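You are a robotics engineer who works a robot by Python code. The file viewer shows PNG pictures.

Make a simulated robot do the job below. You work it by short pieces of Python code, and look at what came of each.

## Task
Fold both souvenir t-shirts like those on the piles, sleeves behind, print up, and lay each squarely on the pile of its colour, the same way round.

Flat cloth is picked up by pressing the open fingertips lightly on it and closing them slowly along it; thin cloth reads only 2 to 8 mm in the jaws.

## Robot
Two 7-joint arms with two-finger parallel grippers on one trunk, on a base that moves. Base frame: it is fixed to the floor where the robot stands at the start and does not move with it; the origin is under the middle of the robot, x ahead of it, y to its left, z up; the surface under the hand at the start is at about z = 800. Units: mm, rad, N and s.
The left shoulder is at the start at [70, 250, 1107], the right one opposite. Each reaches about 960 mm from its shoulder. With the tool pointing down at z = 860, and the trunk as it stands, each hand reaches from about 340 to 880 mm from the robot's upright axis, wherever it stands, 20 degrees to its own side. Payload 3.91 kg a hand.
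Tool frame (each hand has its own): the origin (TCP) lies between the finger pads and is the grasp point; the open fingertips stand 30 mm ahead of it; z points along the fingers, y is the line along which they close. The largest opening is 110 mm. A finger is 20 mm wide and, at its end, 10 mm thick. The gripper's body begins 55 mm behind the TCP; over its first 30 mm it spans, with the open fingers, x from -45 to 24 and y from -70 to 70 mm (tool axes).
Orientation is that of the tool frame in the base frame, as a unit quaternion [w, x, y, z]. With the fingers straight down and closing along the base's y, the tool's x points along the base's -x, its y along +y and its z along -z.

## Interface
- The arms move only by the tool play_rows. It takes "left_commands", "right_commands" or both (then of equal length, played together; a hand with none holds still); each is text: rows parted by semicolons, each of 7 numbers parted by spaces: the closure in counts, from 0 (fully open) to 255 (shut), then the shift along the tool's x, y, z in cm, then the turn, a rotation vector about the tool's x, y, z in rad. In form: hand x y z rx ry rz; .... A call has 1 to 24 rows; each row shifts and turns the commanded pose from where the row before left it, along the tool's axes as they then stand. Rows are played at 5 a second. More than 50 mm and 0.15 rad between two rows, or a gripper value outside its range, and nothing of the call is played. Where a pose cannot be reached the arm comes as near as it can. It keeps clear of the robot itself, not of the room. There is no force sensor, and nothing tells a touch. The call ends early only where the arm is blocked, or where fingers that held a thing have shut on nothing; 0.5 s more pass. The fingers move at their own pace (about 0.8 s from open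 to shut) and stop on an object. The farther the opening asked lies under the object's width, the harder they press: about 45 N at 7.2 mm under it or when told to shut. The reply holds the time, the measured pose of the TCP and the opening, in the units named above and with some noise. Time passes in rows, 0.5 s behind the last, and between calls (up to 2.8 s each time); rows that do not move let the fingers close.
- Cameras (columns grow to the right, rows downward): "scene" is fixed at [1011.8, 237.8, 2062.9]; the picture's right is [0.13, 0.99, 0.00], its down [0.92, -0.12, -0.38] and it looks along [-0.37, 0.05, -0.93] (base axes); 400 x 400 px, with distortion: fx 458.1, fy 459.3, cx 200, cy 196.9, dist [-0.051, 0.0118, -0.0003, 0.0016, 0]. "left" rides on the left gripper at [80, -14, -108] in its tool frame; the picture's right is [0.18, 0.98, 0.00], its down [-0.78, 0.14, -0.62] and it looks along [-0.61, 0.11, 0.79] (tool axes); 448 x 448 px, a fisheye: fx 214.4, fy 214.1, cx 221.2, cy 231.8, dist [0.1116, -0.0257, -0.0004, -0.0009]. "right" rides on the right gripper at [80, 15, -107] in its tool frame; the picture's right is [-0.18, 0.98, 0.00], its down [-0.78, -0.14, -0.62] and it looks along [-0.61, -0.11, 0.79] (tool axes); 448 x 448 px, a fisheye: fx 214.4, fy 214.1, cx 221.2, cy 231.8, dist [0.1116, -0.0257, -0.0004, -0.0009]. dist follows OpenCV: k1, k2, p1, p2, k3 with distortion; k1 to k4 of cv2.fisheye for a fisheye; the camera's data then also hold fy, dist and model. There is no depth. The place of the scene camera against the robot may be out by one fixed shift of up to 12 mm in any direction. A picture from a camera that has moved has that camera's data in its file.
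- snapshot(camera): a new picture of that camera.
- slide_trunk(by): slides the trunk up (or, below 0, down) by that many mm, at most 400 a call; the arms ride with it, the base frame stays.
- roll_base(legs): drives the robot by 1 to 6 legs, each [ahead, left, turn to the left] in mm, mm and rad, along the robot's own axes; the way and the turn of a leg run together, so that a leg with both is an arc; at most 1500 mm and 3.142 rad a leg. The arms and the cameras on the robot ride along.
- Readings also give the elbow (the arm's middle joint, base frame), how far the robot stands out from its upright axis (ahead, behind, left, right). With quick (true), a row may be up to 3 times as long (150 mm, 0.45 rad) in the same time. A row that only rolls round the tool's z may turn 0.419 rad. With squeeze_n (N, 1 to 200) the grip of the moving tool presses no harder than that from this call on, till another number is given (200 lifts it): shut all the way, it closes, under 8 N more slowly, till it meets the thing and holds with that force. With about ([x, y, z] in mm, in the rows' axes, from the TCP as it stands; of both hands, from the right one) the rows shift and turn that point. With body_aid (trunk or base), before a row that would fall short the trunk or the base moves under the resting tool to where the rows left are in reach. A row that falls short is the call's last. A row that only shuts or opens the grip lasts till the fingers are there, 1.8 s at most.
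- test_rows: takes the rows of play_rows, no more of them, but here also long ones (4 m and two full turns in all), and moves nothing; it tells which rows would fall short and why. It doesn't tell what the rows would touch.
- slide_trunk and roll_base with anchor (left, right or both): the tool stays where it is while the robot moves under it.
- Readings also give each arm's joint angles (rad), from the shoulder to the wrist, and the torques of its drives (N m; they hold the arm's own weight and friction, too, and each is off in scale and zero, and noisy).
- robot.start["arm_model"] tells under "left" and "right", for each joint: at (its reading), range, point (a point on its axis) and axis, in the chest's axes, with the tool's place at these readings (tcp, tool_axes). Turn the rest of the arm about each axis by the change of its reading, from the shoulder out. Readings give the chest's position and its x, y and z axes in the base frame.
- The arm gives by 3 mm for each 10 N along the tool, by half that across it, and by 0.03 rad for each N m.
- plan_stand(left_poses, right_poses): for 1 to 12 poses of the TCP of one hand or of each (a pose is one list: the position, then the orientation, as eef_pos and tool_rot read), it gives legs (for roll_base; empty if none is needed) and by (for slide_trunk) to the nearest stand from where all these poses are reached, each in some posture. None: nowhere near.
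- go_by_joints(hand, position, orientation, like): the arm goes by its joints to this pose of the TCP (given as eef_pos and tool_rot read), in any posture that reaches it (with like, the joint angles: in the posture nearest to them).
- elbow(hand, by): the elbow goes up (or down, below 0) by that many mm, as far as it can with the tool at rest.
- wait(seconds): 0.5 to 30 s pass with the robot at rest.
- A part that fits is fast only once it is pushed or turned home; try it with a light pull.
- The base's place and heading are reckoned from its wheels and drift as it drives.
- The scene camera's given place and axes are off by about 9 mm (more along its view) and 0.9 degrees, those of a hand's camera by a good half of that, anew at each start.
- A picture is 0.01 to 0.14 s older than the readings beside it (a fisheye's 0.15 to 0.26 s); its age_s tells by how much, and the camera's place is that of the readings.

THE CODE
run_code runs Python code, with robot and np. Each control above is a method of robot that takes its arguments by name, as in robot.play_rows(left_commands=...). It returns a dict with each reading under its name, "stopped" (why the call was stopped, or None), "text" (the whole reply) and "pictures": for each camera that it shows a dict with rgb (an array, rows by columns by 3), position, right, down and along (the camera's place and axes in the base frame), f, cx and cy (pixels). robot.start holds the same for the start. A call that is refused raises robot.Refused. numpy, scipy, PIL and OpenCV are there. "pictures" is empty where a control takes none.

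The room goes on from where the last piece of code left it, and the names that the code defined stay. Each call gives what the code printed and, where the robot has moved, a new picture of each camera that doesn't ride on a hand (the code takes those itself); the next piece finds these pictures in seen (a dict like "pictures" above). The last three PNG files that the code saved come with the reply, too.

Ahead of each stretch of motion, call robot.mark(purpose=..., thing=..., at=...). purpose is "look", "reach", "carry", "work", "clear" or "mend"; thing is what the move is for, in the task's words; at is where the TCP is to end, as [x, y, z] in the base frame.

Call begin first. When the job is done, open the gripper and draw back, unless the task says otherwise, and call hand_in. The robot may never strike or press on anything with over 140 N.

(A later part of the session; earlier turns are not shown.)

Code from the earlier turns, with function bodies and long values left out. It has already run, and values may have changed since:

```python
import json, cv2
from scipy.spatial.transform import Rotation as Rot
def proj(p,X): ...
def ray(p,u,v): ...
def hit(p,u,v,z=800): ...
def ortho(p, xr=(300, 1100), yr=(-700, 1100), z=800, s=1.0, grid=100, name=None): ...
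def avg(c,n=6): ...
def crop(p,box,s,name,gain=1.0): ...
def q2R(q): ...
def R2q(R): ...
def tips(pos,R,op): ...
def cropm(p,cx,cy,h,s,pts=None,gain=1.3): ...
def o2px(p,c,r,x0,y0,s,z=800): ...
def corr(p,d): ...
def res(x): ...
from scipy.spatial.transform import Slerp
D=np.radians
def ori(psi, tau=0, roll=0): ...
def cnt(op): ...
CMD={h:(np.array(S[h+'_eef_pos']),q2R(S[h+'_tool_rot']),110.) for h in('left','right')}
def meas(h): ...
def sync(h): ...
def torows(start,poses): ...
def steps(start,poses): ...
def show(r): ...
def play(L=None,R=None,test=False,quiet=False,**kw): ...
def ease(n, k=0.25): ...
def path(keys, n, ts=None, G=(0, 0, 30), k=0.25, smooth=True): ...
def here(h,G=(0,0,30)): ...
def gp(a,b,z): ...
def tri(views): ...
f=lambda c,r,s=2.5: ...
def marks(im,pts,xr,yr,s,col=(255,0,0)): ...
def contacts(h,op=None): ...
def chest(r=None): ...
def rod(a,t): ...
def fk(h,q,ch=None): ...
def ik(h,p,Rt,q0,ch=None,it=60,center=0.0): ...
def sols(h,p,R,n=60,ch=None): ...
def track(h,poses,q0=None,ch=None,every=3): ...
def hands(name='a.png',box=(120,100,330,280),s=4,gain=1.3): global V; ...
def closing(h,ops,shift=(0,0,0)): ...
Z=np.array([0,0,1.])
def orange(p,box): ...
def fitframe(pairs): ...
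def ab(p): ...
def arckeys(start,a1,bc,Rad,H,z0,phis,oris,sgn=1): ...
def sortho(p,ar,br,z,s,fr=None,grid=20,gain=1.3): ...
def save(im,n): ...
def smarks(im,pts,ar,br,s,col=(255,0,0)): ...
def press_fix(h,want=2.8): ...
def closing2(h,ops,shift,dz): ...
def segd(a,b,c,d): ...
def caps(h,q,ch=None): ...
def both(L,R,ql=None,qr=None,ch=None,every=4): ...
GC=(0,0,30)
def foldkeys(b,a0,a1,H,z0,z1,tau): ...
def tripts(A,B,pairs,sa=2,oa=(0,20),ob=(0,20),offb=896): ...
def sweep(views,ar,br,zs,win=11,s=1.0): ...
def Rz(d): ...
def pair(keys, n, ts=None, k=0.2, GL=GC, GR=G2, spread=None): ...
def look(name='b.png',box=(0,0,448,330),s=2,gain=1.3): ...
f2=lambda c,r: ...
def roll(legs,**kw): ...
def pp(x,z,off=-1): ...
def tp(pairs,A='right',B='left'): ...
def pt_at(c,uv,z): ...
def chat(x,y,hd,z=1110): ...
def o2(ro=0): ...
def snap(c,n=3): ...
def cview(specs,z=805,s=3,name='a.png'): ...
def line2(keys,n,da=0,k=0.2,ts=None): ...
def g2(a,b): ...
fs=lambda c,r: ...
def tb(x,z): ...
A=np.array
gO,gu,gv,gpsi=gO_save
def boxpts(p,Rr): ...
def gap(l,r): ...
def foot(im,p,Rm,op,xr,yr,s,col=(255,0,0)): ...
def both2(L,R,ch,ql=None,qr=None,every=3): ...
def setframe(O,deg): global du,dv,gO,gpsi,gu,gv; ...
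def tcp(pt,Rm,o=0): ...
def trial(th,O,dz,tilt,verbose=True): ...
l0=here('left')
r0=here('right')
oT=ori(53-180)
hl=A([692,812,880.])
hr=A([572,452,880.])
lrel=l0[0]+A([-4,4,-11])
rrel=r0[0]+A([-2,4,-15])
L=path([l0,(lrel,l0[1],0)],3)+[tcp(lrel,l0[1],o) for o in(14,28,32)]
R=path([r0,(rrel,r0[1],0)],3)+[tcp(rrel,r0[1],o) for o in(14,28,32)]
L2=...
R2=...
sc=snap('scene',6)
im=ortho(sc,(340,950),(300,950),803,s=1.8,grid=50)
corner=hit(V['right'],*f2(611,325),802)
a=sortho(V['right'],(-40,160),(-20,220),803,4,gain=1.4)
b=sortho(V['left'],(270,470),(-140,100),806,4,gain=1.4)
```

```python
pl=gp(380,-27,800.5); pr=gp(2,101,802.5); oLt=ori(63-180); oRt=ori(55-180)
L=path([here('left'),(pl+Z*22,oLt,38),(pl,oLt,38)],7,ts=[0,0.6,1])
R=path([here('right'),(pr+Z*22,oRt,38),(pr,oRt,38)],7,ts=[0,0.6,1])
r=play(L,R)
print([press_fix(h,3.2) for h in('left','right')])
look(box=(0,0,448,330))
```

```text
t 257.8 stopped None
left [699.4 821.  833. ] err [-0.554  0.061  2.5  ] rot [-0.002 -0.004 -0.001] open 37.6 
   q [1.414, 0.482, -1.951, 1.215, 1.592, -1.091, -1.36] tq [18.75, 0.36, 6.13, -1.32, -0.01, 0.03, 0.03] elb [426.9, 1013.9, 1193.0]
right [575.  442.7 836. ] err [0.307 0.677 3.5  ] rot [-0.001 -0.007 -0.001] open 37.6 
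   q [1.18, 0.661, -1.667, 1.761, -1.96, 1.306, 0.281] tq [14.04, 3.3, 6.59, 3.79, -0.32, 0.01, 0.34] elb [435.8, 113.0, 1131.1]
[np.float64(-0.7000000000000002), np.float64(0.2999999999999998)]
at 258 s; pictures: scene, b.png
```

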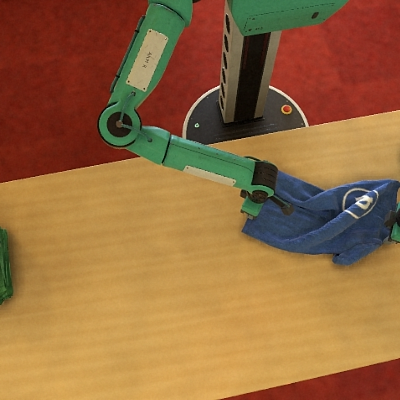

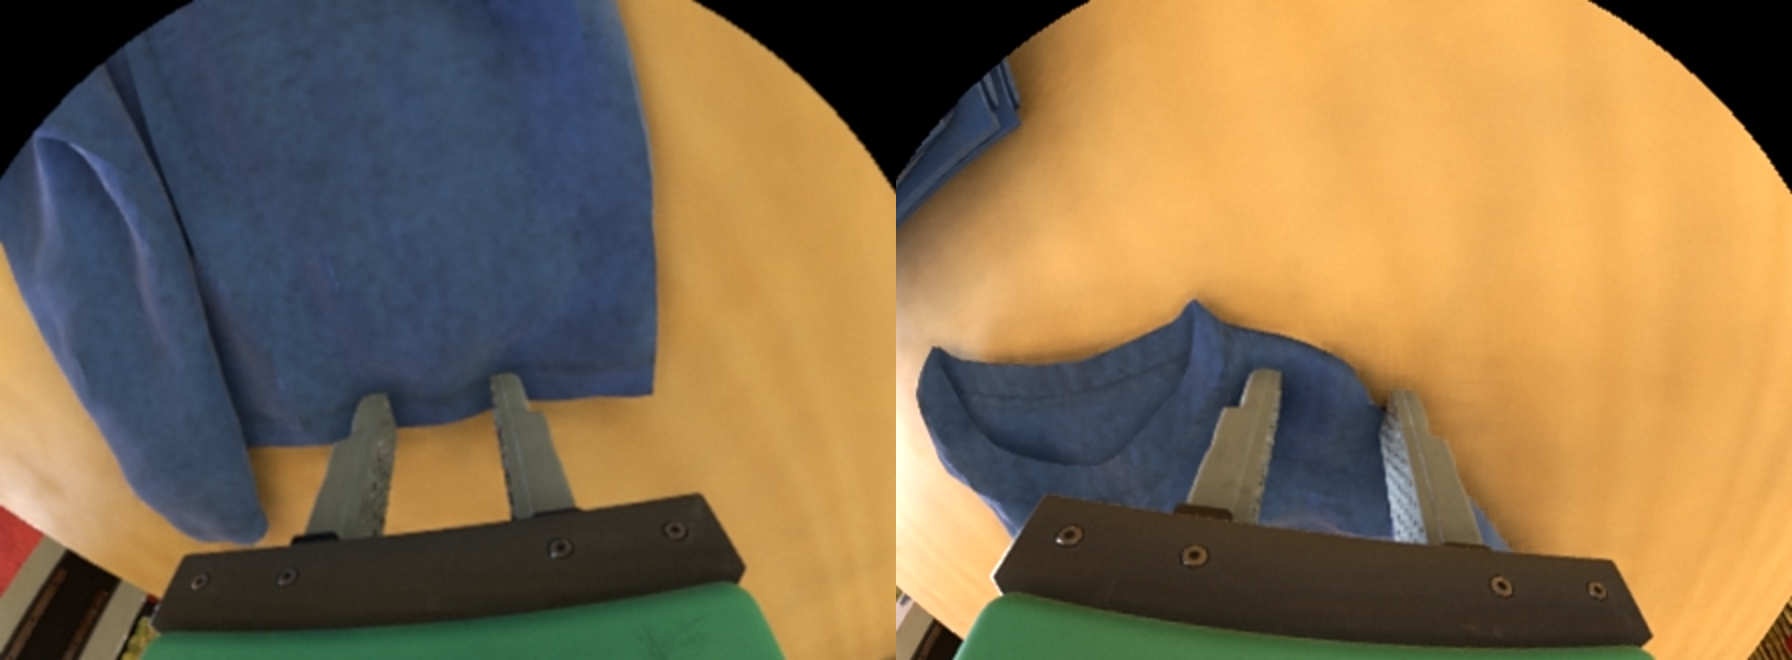

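```python
ops=[32,26,20,14,7,0,0]
r=play(closing2('left',ops,(0,0,0),-0.5),closing2('right',ops,(0,0,0),0))
look(box=(0,0,448,330))
print(np.linalg.norm(here('left')[0]-here('right')[0]))
```

```text
t 265.2 stopped None
left [700.1 820.7 833.1] err [ 0.146 -0.239  3.1  ] rot [-0.002 -0.001  0.006] open 6.5 
   q [1.412, 0.48, -1.948, 1.208, 1.593, -1.096, -1.358] tq [18.07, 0.93, 5.07, -0.42, 0.03, -0.05, 0.04] elb [426.9, 1011.9, 1193.1]
right [575.4 443.1 836.1] err [0.707 1.077 3.6  ] rot [ 0.006 -0.003 -0.001] open 3.4 
   q [1.178, 0.661, -1.663, 1.759, -1.953, 1.304, 0.278] tq [14.48, 2.41, 5.72, 2.1, -0.61, 0.01, 0.34] elb [435.8, 113.0, 1131.1]
399.09178142377215
at 265 s; pictures: scene, b.png
```

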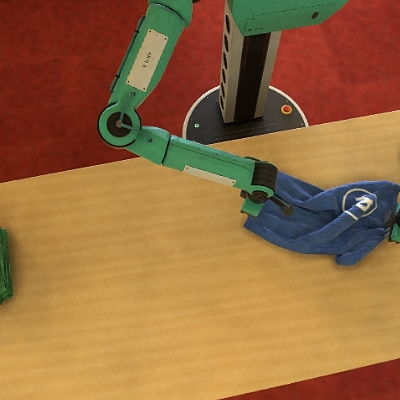

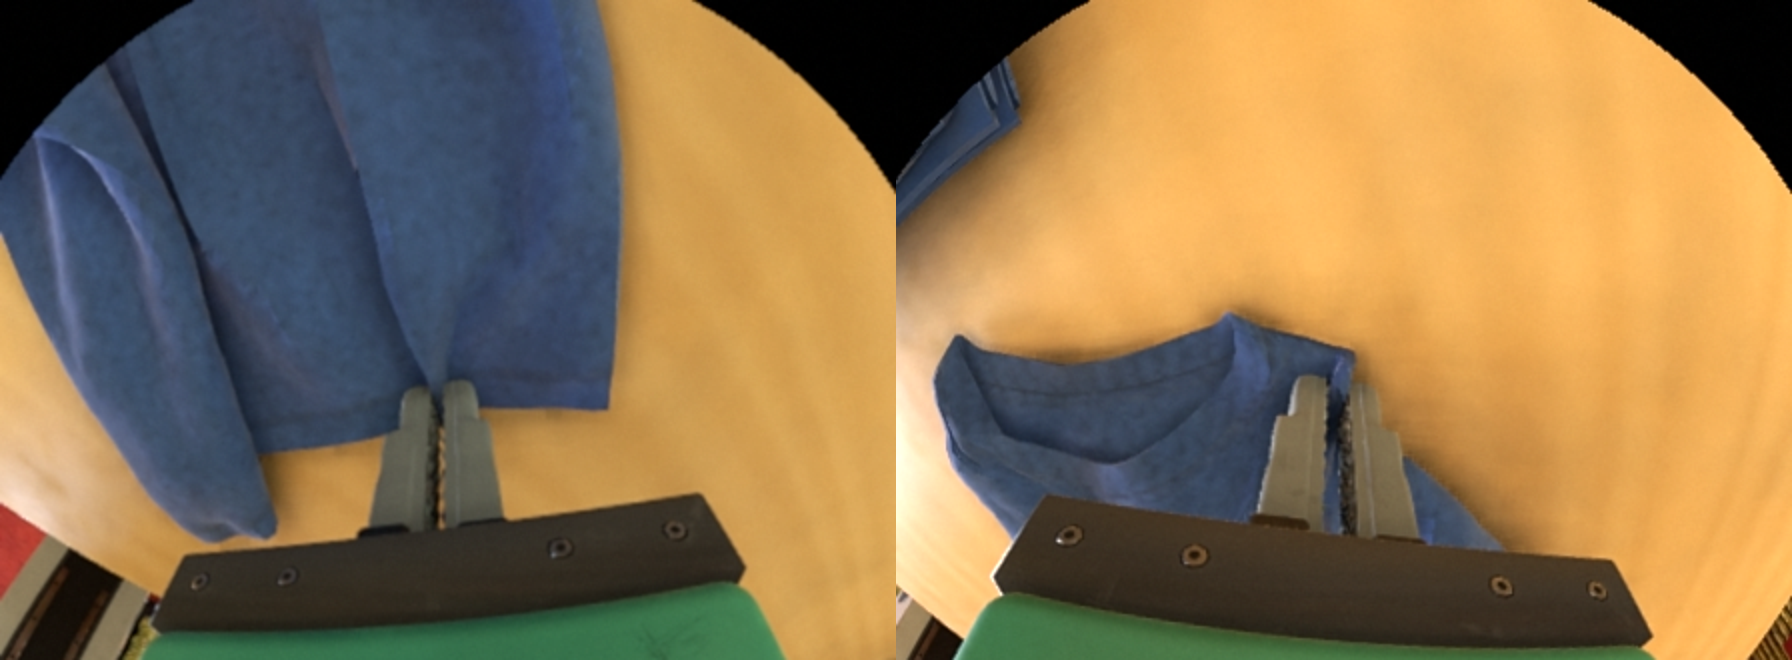

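```python
crop(V['left'],(160,140,290,280),8,'c.png',1.7)
sc=snap('scene',6)
im=ortho(sc,(400,850),(380,950),803,s=2.2,grid=50); save(np.clip(im*1.4,0,255).astype(np.uint8),'a.png')
```

```text
at 265 s; pictures: c.png, a.png
```

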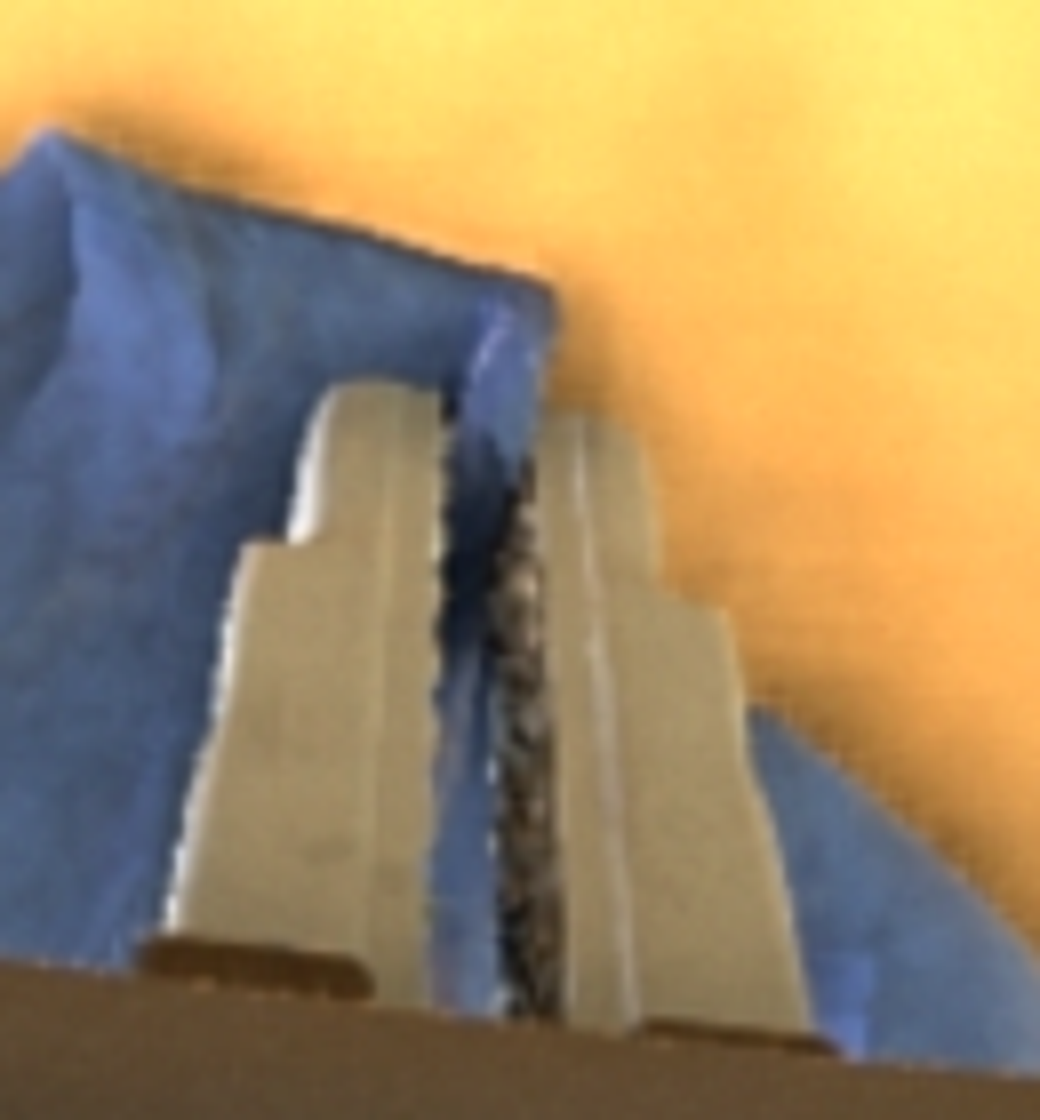

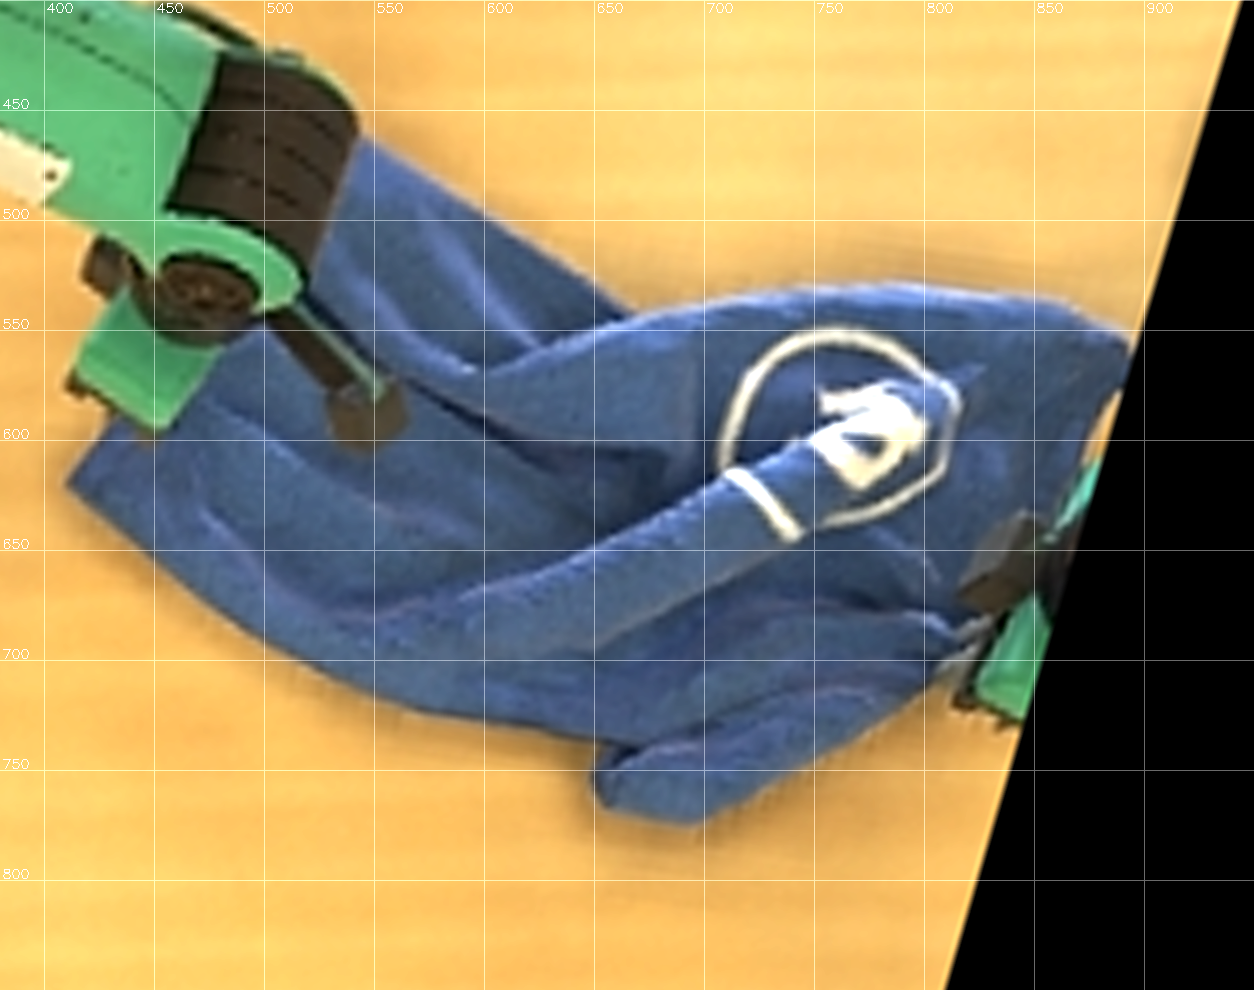

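```python
print('chest front',hit(sc,285,37,1120).round(),hit(sc,285,37,1160).round())
# frame for the laid shirt: right fold line (b=99) ends at x=745, centred on the robot's line
th=94; yc=lambda x:567+(x-32)*0.07
u_=A([np.cos(D(th)),np.sin(D(th))]); v_=A([u_[1],-u_[0]])
setframe(A([745,yc(745)])-235*u_-99*v_,th); print(gO)
l0=here('left'); r0=here('right'); print(ab(l0[0]),ab(r0[0]))
SP=217.5
def key(b,z,ro,s,sp=SP): return (gp(235+s*sp,b,z),o2(ro),0)
def blend(a,b,f):
    return (a[0]*(1-f)+b[0]*f, Slerp([0,1],Rot.from_matrix([a[1],b[1]]))(f).as_matrix(),0)
out={}
for h,s,k0 in(('left',1,l0),('right',-1,r0)):
    k1=blend(k0,key(-60,803,0,s),0.35); k1=(k1[0]+Z*110,k1[1],0)
    k2=key(-120,1060,-4,s); k3=key(-240,1170,-11,s); k4=key(-325,1188,-15,s)
    out[h]=path([k0,k1,k2,k3,k4],20)
L,R=out['left'],out['right']
print([round(np.linalg.norm((l[0]+l[1]@A(GC))-(r_[0]+r_[1]@A(GC)))) for l,r_ in zip(L,R)])
both2(L,R,ch=(A([37.2,565.1,1256]),Rz(4.1)),every=4)
play(L,R,test=True)
```

```text
chest front [ 231.  561. 1120.] [ 264.  547. 1160.]
[662.634 375.577]
[441.674  68.296 800.   ] [ 72.419 -83.091 802.5  ]
[399, 399, 399, 401, 403, 407, 413, 421, 429, 434, 436, 437, 437, 436, 435, 435, 435, 435, 435, 435]
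0 [ 1.38  0.5  -1.88  1.23  1.55 -1.14 -1.34] [ 1.19  0.66 -1.67  1.76 -1.94  1.31  0.26] [0.0, 0.0] 243 ('body', 'cam') [ 425. 1017. 1184.] [ 441.  111. 1132.]
4 [ 1.43  0.66 -1.7   1.51  1.47 -1.35 -1.06] [ 1.35  0.73 -1.65  1.86 -1.79  1.41  0.05] [0.0, 0.0] 245 ('body', 'cam') [ 394. 1068. 1209.] [ 443.   89. 1187.]
8 [ 1.56  0.82 -1.63  1.86  1.58 -1.53 -0.65] [ 1.58  0.85 -1.62  1.99 -1.53  1.55 -0.31] [0.0, 0.0] 267 ('wrist', 'cam') [ 353. 1115. 1253.] [ 421.   53. 1259.]
12 [ 1.77  0.93 -1.6   2.12  1.86 -1.66 -0.37] [ 1.83  0.91 -1.63  2.12 -1.23  1.67 -0.35] [0.0, 0.0] 275 ('wrist', 'cam') [ 313. 1142. 1308.] [ 395.   33. 1323.]
16 [ 1.98  1.   -1.57  2.31  2.19 -1.72 -0.21] [ 2.03  0.97 -1.62  2.32 -0.93  1.69 -0.19] [0.0, 0.0] 273 ('wrist', 'cam') [ 276. 1156. 1351.] [ 360.   15. 1362.]
19 [ 2.03  1.03 -1.55  2.41  2.3  -1.7  -0.13] [ 2.08  1.   -1.6   2.41 -0.83  1.67 -0.12] [0.0, 0.0] 273 ('wrist', 'cam') [ 262. 1162. 1358.] [ 348.    8. 1369.]
{'left': array([36.664,  0.061]), 'right': array([33.624,  0.09 ])} 20
every row is in reach
at 265 s; pictures: scene
```

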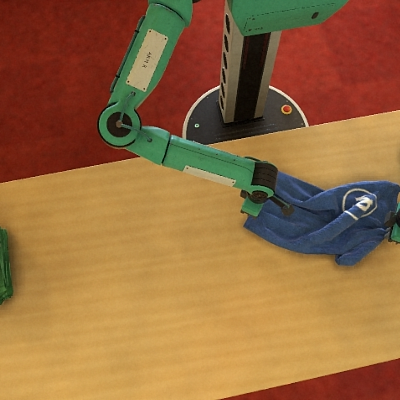

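```python
robot.mark(purpose="work",thing="blue t-shirt (lift by the right fold line so that the sides hang open)",at=list(map(float,L[-1][0])))
r=play(L,R)
look(box=(0,0,448,400))
crop(snap('scene',5),(170,0,400,200),5,'c.png',1.4)
```

```text
t 269.7 stopped None
left [ 313.7  804.3 1217.2] err [-0.906 -0.545  0.222] rot [ 0.001 -0.004  0.001] open 3.8 
   q [2.182, 1.011, -1.707, 2.416, 2.321, -1.635, -0.173] tq [9.71, -8.9, 5.08, -4.82, 0.42, -0.18, 0.06] elb [248.0, 1161.0, 1385.9]
right [ 343.4  371.  1217.2] err [-1.551  0.095  0.222] rot [ 0.003 -0.003 -0.003] open 3.0 
   q [1.806, 0.993, -1.29, 2.419, -0.859, 1.787, -0.019] tq [9.33, -2.55, 5.02, -3.63, -0.23, 0.36, 0.17] elb [367.9, 12.9, 1317.0]
at 276 s; pictures: scene, b.png, c.png
```

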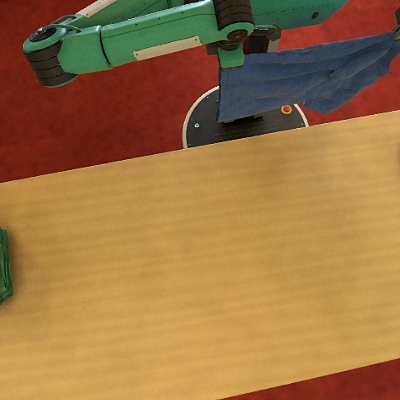

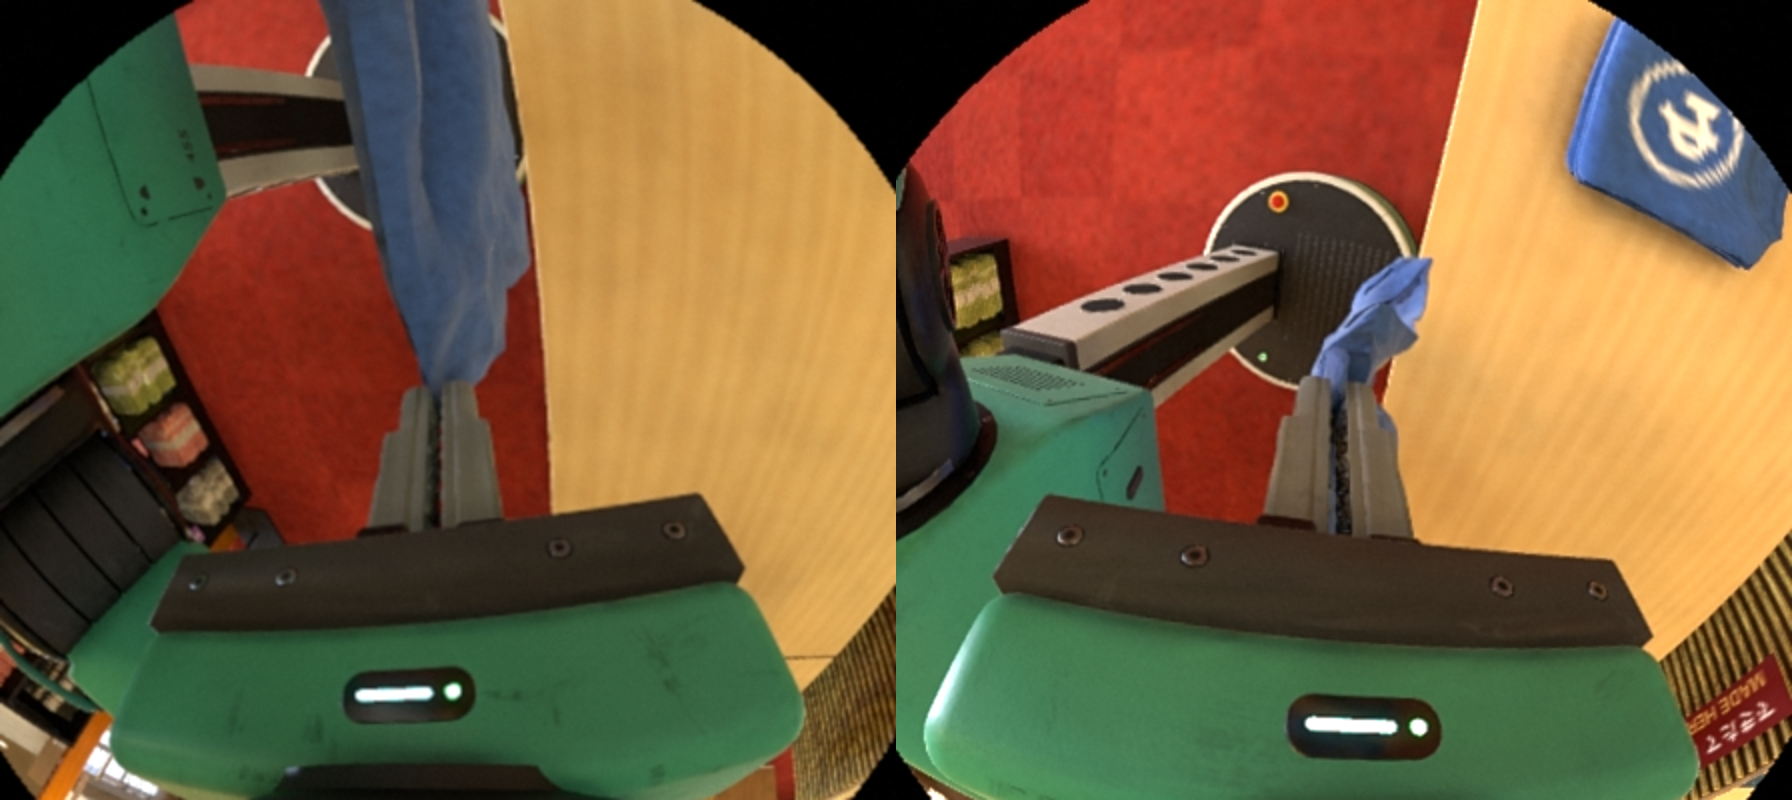

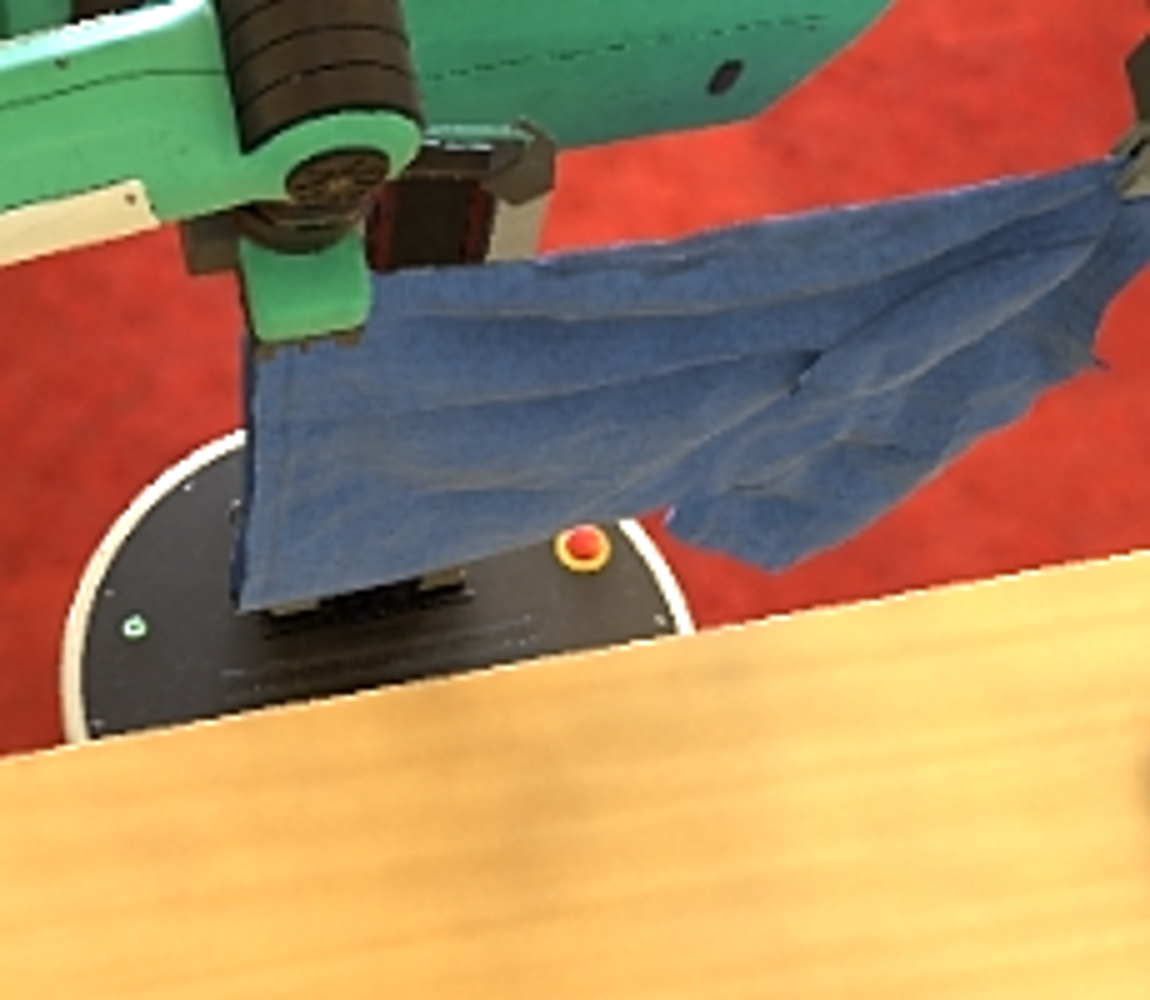

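```python
sc=snap('scene',6)
def onplane(p,u,v,b):
    w=ray(p,u,v); t=(b-(p['position'][:2]-gO)@gv)/(w[:2]@gv); return ab(p['position']+w*t)
for n,px in (('hem corner',(242,608)),('L cuff low',(775,570)),('L cuff inner',(667,520)),('armpit',(680,500)),('point',(1105,365)),('pt2',(1030,410)),('R seam',(460,410)),('R armpit',(820,355)),('top mid',(700,240)),('top L',(1120,155))):
    print(n,onplane(sc,170+px[0]/5-.5,px[1]/5-.5,-325).round())
# upright view of the hanging shirt
aa,zz=np.meshgrid(np.arange(-40,520,0.5),np.arange(1230,760,-0.5))
X=np.concatenate([gO+aa[...,None]*gu-325*gv,zz[...,None]],-1)
uu,vv=proj(sc,X); im=cv2.remap(sc['rgb'],uu.astype(np.float32),vv.astype(np.float32),cv2.INTER_CUBIC)
save(np.clip(im*1.8,0,255).astype(np.uint8),'a.png')
crop(V['left'],(180,110,300,230),8,'c.png',1.3)
```

```text
hem corner [  23. -325.  921.]
L cuff low [ 360. -325.  851.]
L cuff inner [ 274. -325.  933.]
armpit [ 277. -325.  952.]
point [ 510. -325. 1015.]
pt2 [ 477. -325.  982.]
R seam [ 133. -325. 1079.]
R armpit [ 328. -325. 1072.]
top mid [ 238. -325. 1184.]
top L [ 446. -325. 1196.]
at 276 s; pictures: a.png, c.png
```

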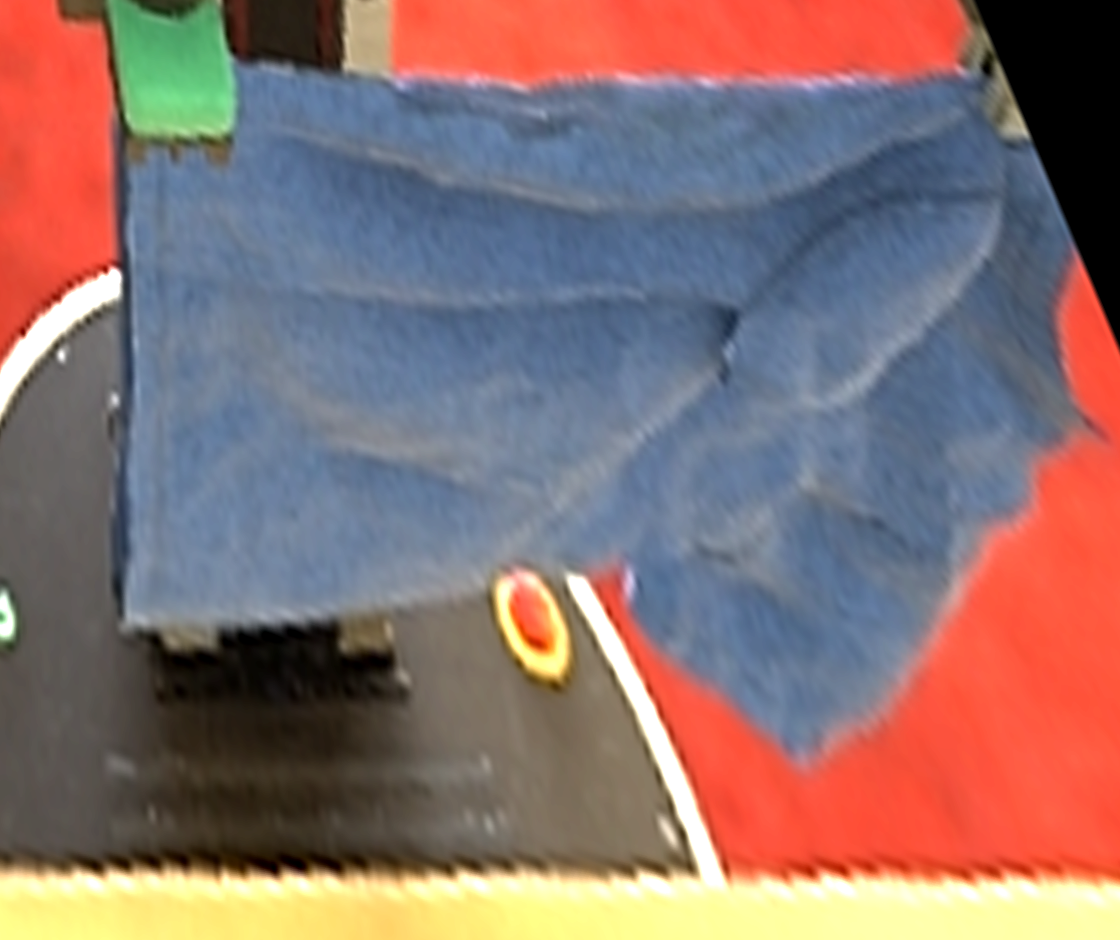

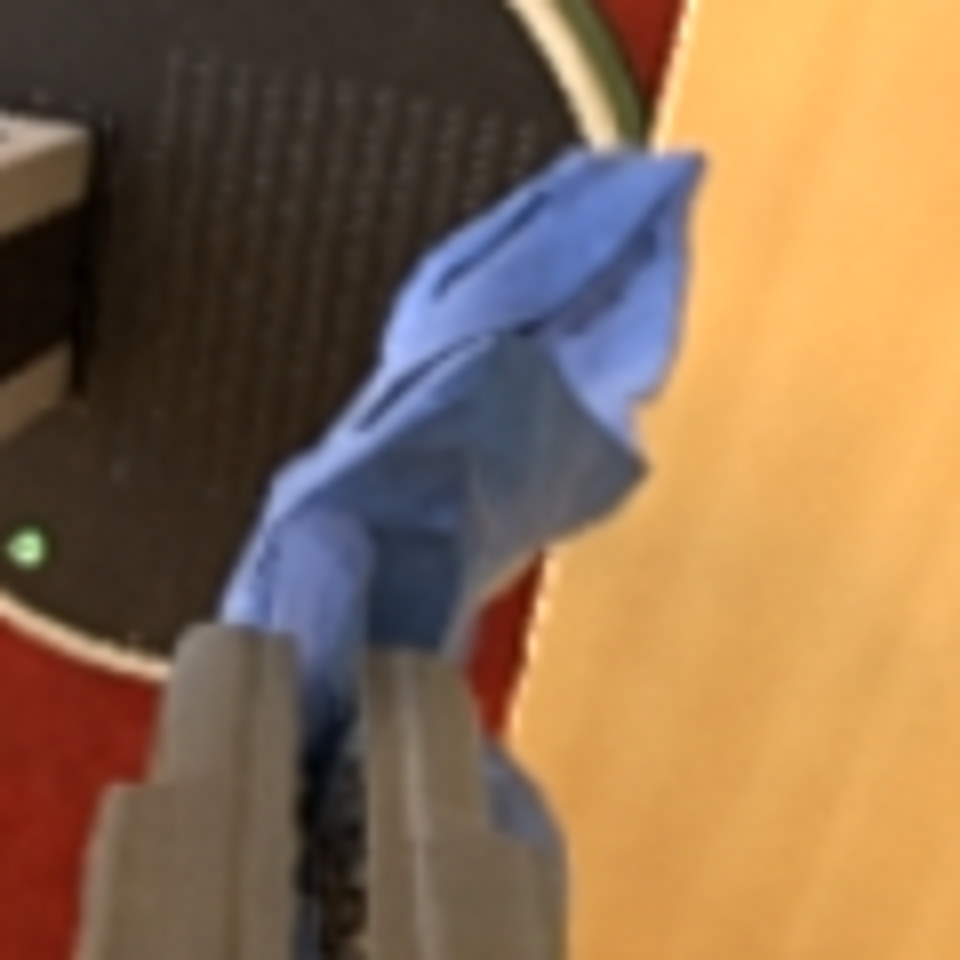

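```python
keys=[(-292,1162,-15),(-222,1102,-15),(-150,1028,-15),(-104,984,-15),(-45,926,-16),(5,886,-17),(50,858,-19),(81,834,-20),(94,818,-21)]
L,R=line2(keys,24)
print(steps(CMD['left'],L)); both2(L,R,ch=(A([37.2,565.1,1256]),Rz(4.1)),every=6)
play(L,R,test=True)
```

```text
[27.861  0.018]
0 [ 2.14  1.02 -1.69  2.4   2.3  -1.65 -0.19] [ 1.84  0.98 -1.36  2.4  -0.88  1.77 -0.05] [0.0, 0.0] 273 ('wrist', 'cam') [ 253. 1160. 1377.] [ 372.   13. 1322.]
6 [ 1.85  0.94 -1.75  2.18  1.98 -1.61 -0.35] [ 1.8   0.93 -1.68  2.18 -1.17  1.64 -0.31] [0.0, 0.0] 273 ('wrist', 'cam') [ 305. 1146. 1324.] [ 393.   29. 1311.]
12 [ 1.58  0.79 -1.76  1.81  1.76 -1.53 -0.58] [ 1.61  0.77 -1.79  1.81 -1.36  1.52 -0.56] [0.0, 0.0] 273 ('wrist', 'cam') [ 361. 1108. 1259.] [ 439.   74. 1263.]
18 [ 1.37  0.52 -1.7   1.18  1.69 -1.54 -0.92] [ 1.41  0.51 -1.78  1.19 -1.4   1.5  -0.9 ] [0.0, 0.0] 273 ('wrist', 'cam') [ 422. 1023. 1185.] [ 488.  168. 1196.]
23 [ 1.26  0.21 -1.61  0.51  1.62 -1.61 -1.27] [ 1.29  0.2  -1.73  0.52 -1.41  1.58 -1.25] [0.0, 0.0] 273 ('wrist', 'cam') [ 457.  906. 1138.] [ 505.  286. 1145.]
{'left': array([27.861,  0.018]), 'right': array([27.861,  0.018])} 24
every row is in reach
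at 276 s; pictures: scene
```

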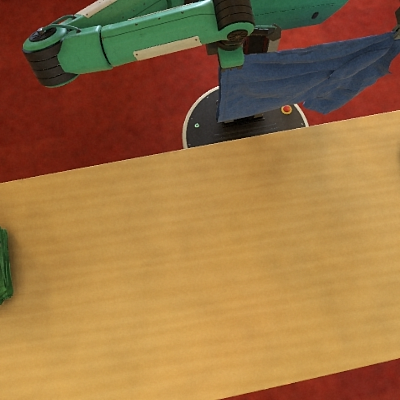

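```python
L,R=line2(keys[:5]+[(-20,905,-16.5)],18)
robot.mark(purpose="work",thing="blue t-shirt (lay it out with the right side and sleeve folded behind)",at=list(map(float,gp(452,94,846))))
r=play(L,R)
look(box=(0,0,448,400))
crop(snap('scene',5),(200,110,400,300),6,'c.png',1.5)
```

```text
t 280.3 stopped None
left [619.3 826.3 934.1] err [-0.318  0.126  0.335] rot [-0.001 -0.007  0.   ] open 3.8 
   q [1.581, 0.607, -1.95, 1.463, 1.833, -1.389, -0.787] tq [19.69, 0.26, 8.23, -0.69, 0.18, -0.14, 0.15] elb [405.1, 1056.0, 1253.0]
right [650.  393.  934.6] err [0.038 0.767 0.835] rot [ 0.006 -0.001 -0.006] open 3.0 
   q [1.356, 0.644, -1.595, 1.461, -1.513, 1.587, -0.747] tq [19.41, 1.76, 8.96, 1.38, -0.43, 0.34, 0.18] elb [458.1, 120.0, 1186.1]
at 281 s; pictures: scene, b.png, c.png
```

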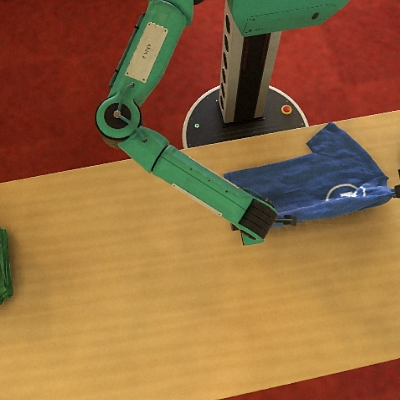

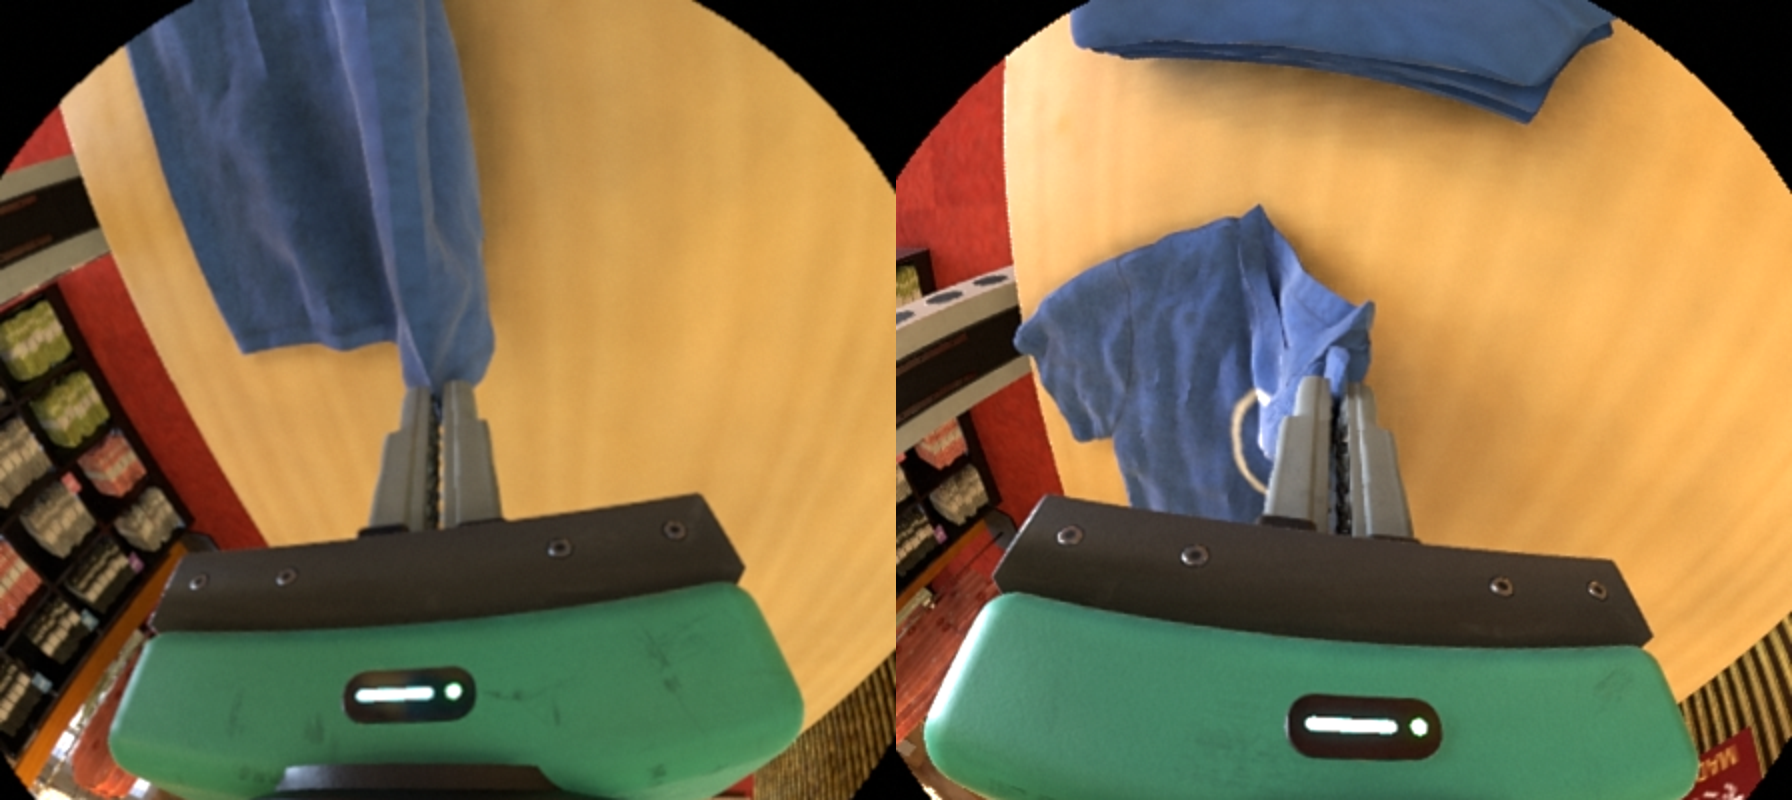

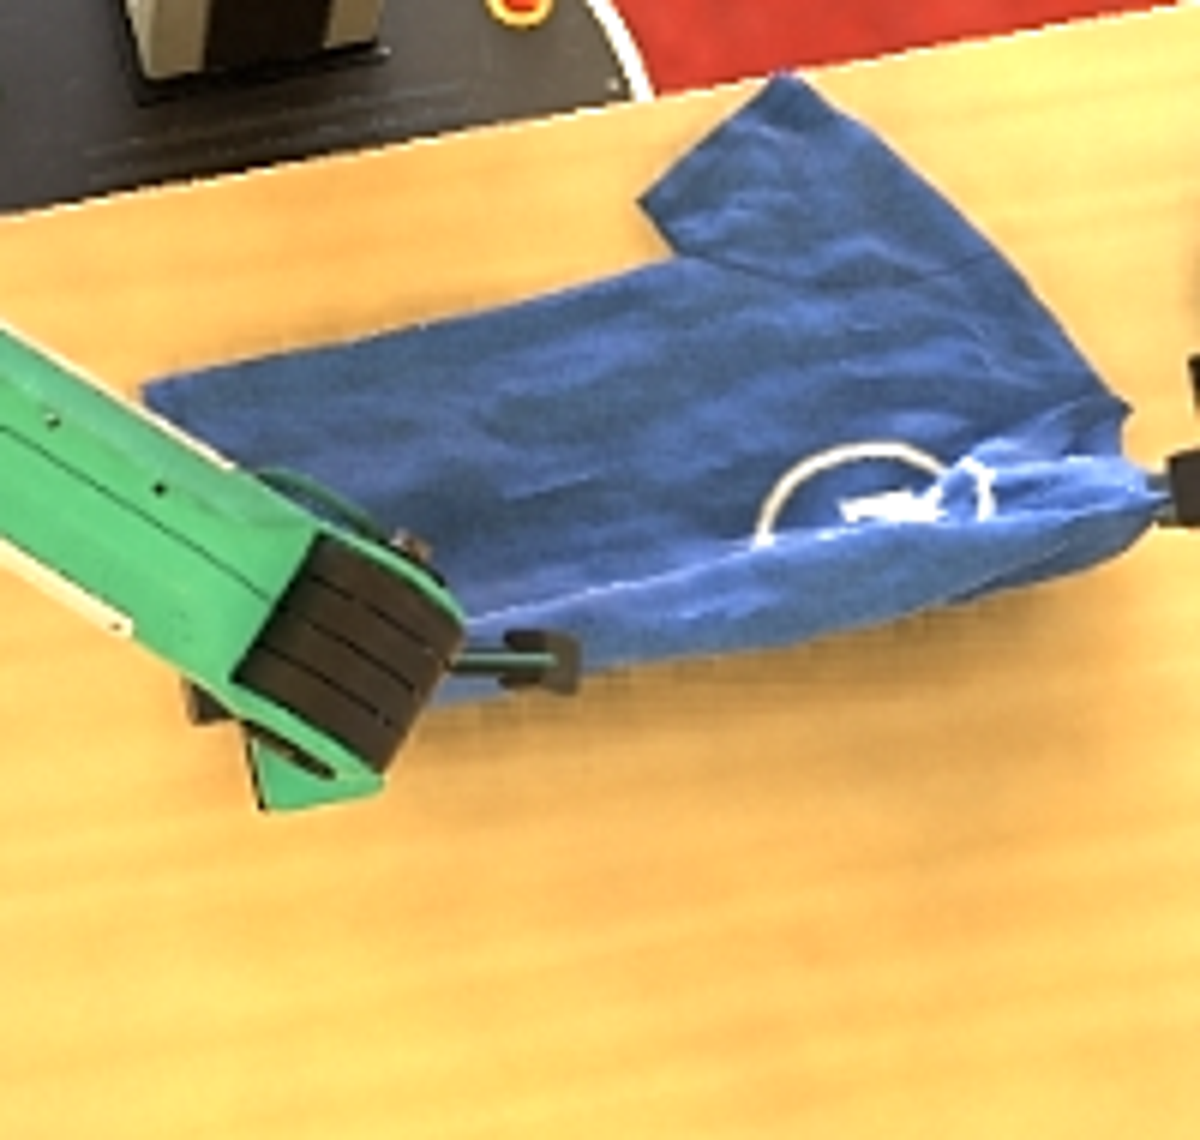

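```python
L,R=line2([(12,884,-17),(52,859,-19),(82,834,-20),(96,818,-21)],10)
r=play(L,R)
look(box=(0,0,448,400))
sc=snap('scene',6)
save(sortho(sc,(-40,520),(-300,160),805,2,gain=1.5),'a.png')
```

```text
t 284.1 stopped None
left [737.  833.9 846.8] err [-0.56  -0.521  0.793] rot [-0.004 -0.005  0.001] open 3.8 
   q [1.351, 0.206, -1.918, 0.546, 1.916, -1.52, -1.262] tq [23.5, 0.89, 3.74, -2.37, 0.11, -0.29, 0.11] elb [461.0, 909.9, 1165.2]
right [766.9 400.4 847.5] err [-1.004 -0.081  1.493] rot [ 0.005 -0.007 -0.006] open 3.0 
   q [1.272, 0.227, -1.611, 0.562, -1.513, 1.6, -1.23] tq [25.24, -0.2, 4.5, 1.12, -0.4, 0.66, 0.28] elb [499.0, 276.9, 1141.0]
at 291 s; pictures: scene, b.png, a.png
```

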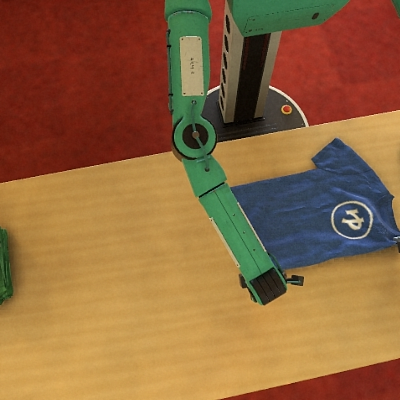

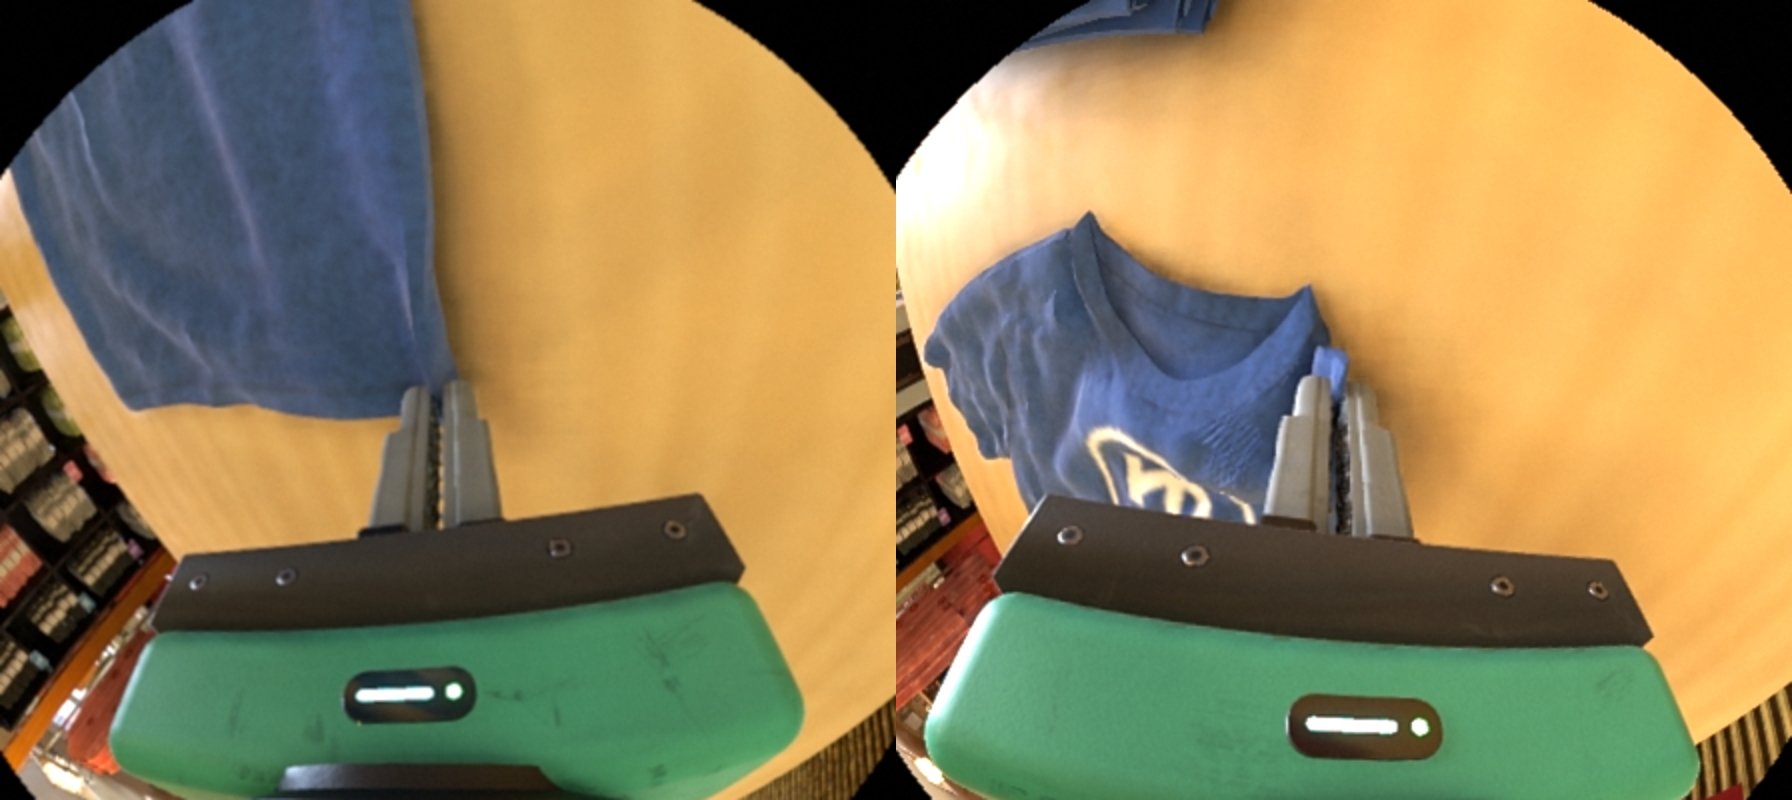

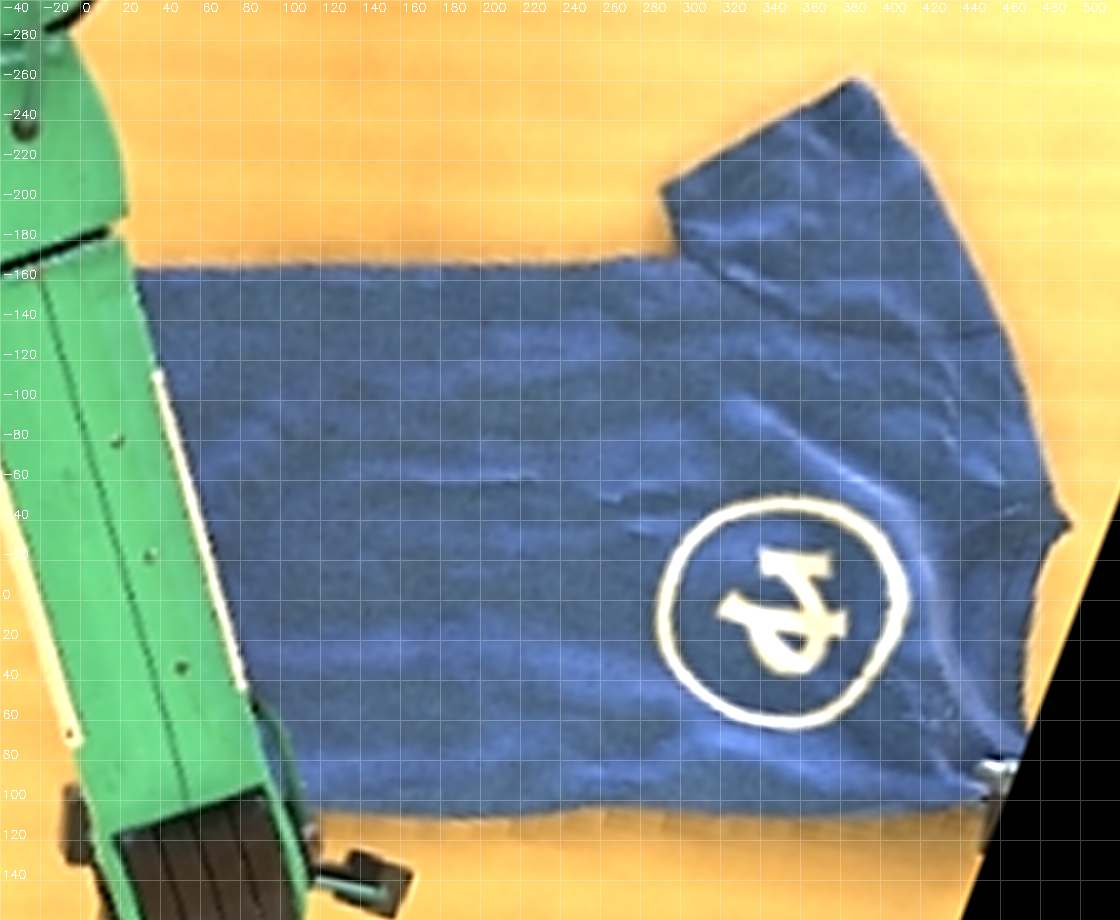

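```python
rows=[]
for z in (808,820,832):
    a=sortho(sc,(260,510),(-140,120),z,2,gain=1.4); b=sortho(V['left'],(260,510),(-140,120),z,2,gain=1.3)
    c=sortho(V['right'],(260,510),(-140,120),z,2,gain=1.5)
    rows.append(np.vstack([a,b]))
save(np.hstack(rows),'a.png')
crop(V['left'],(0,90,260,270),6,'c.png',1.4)
```

```text
at 291 s; pictures: a.png, c.png
```

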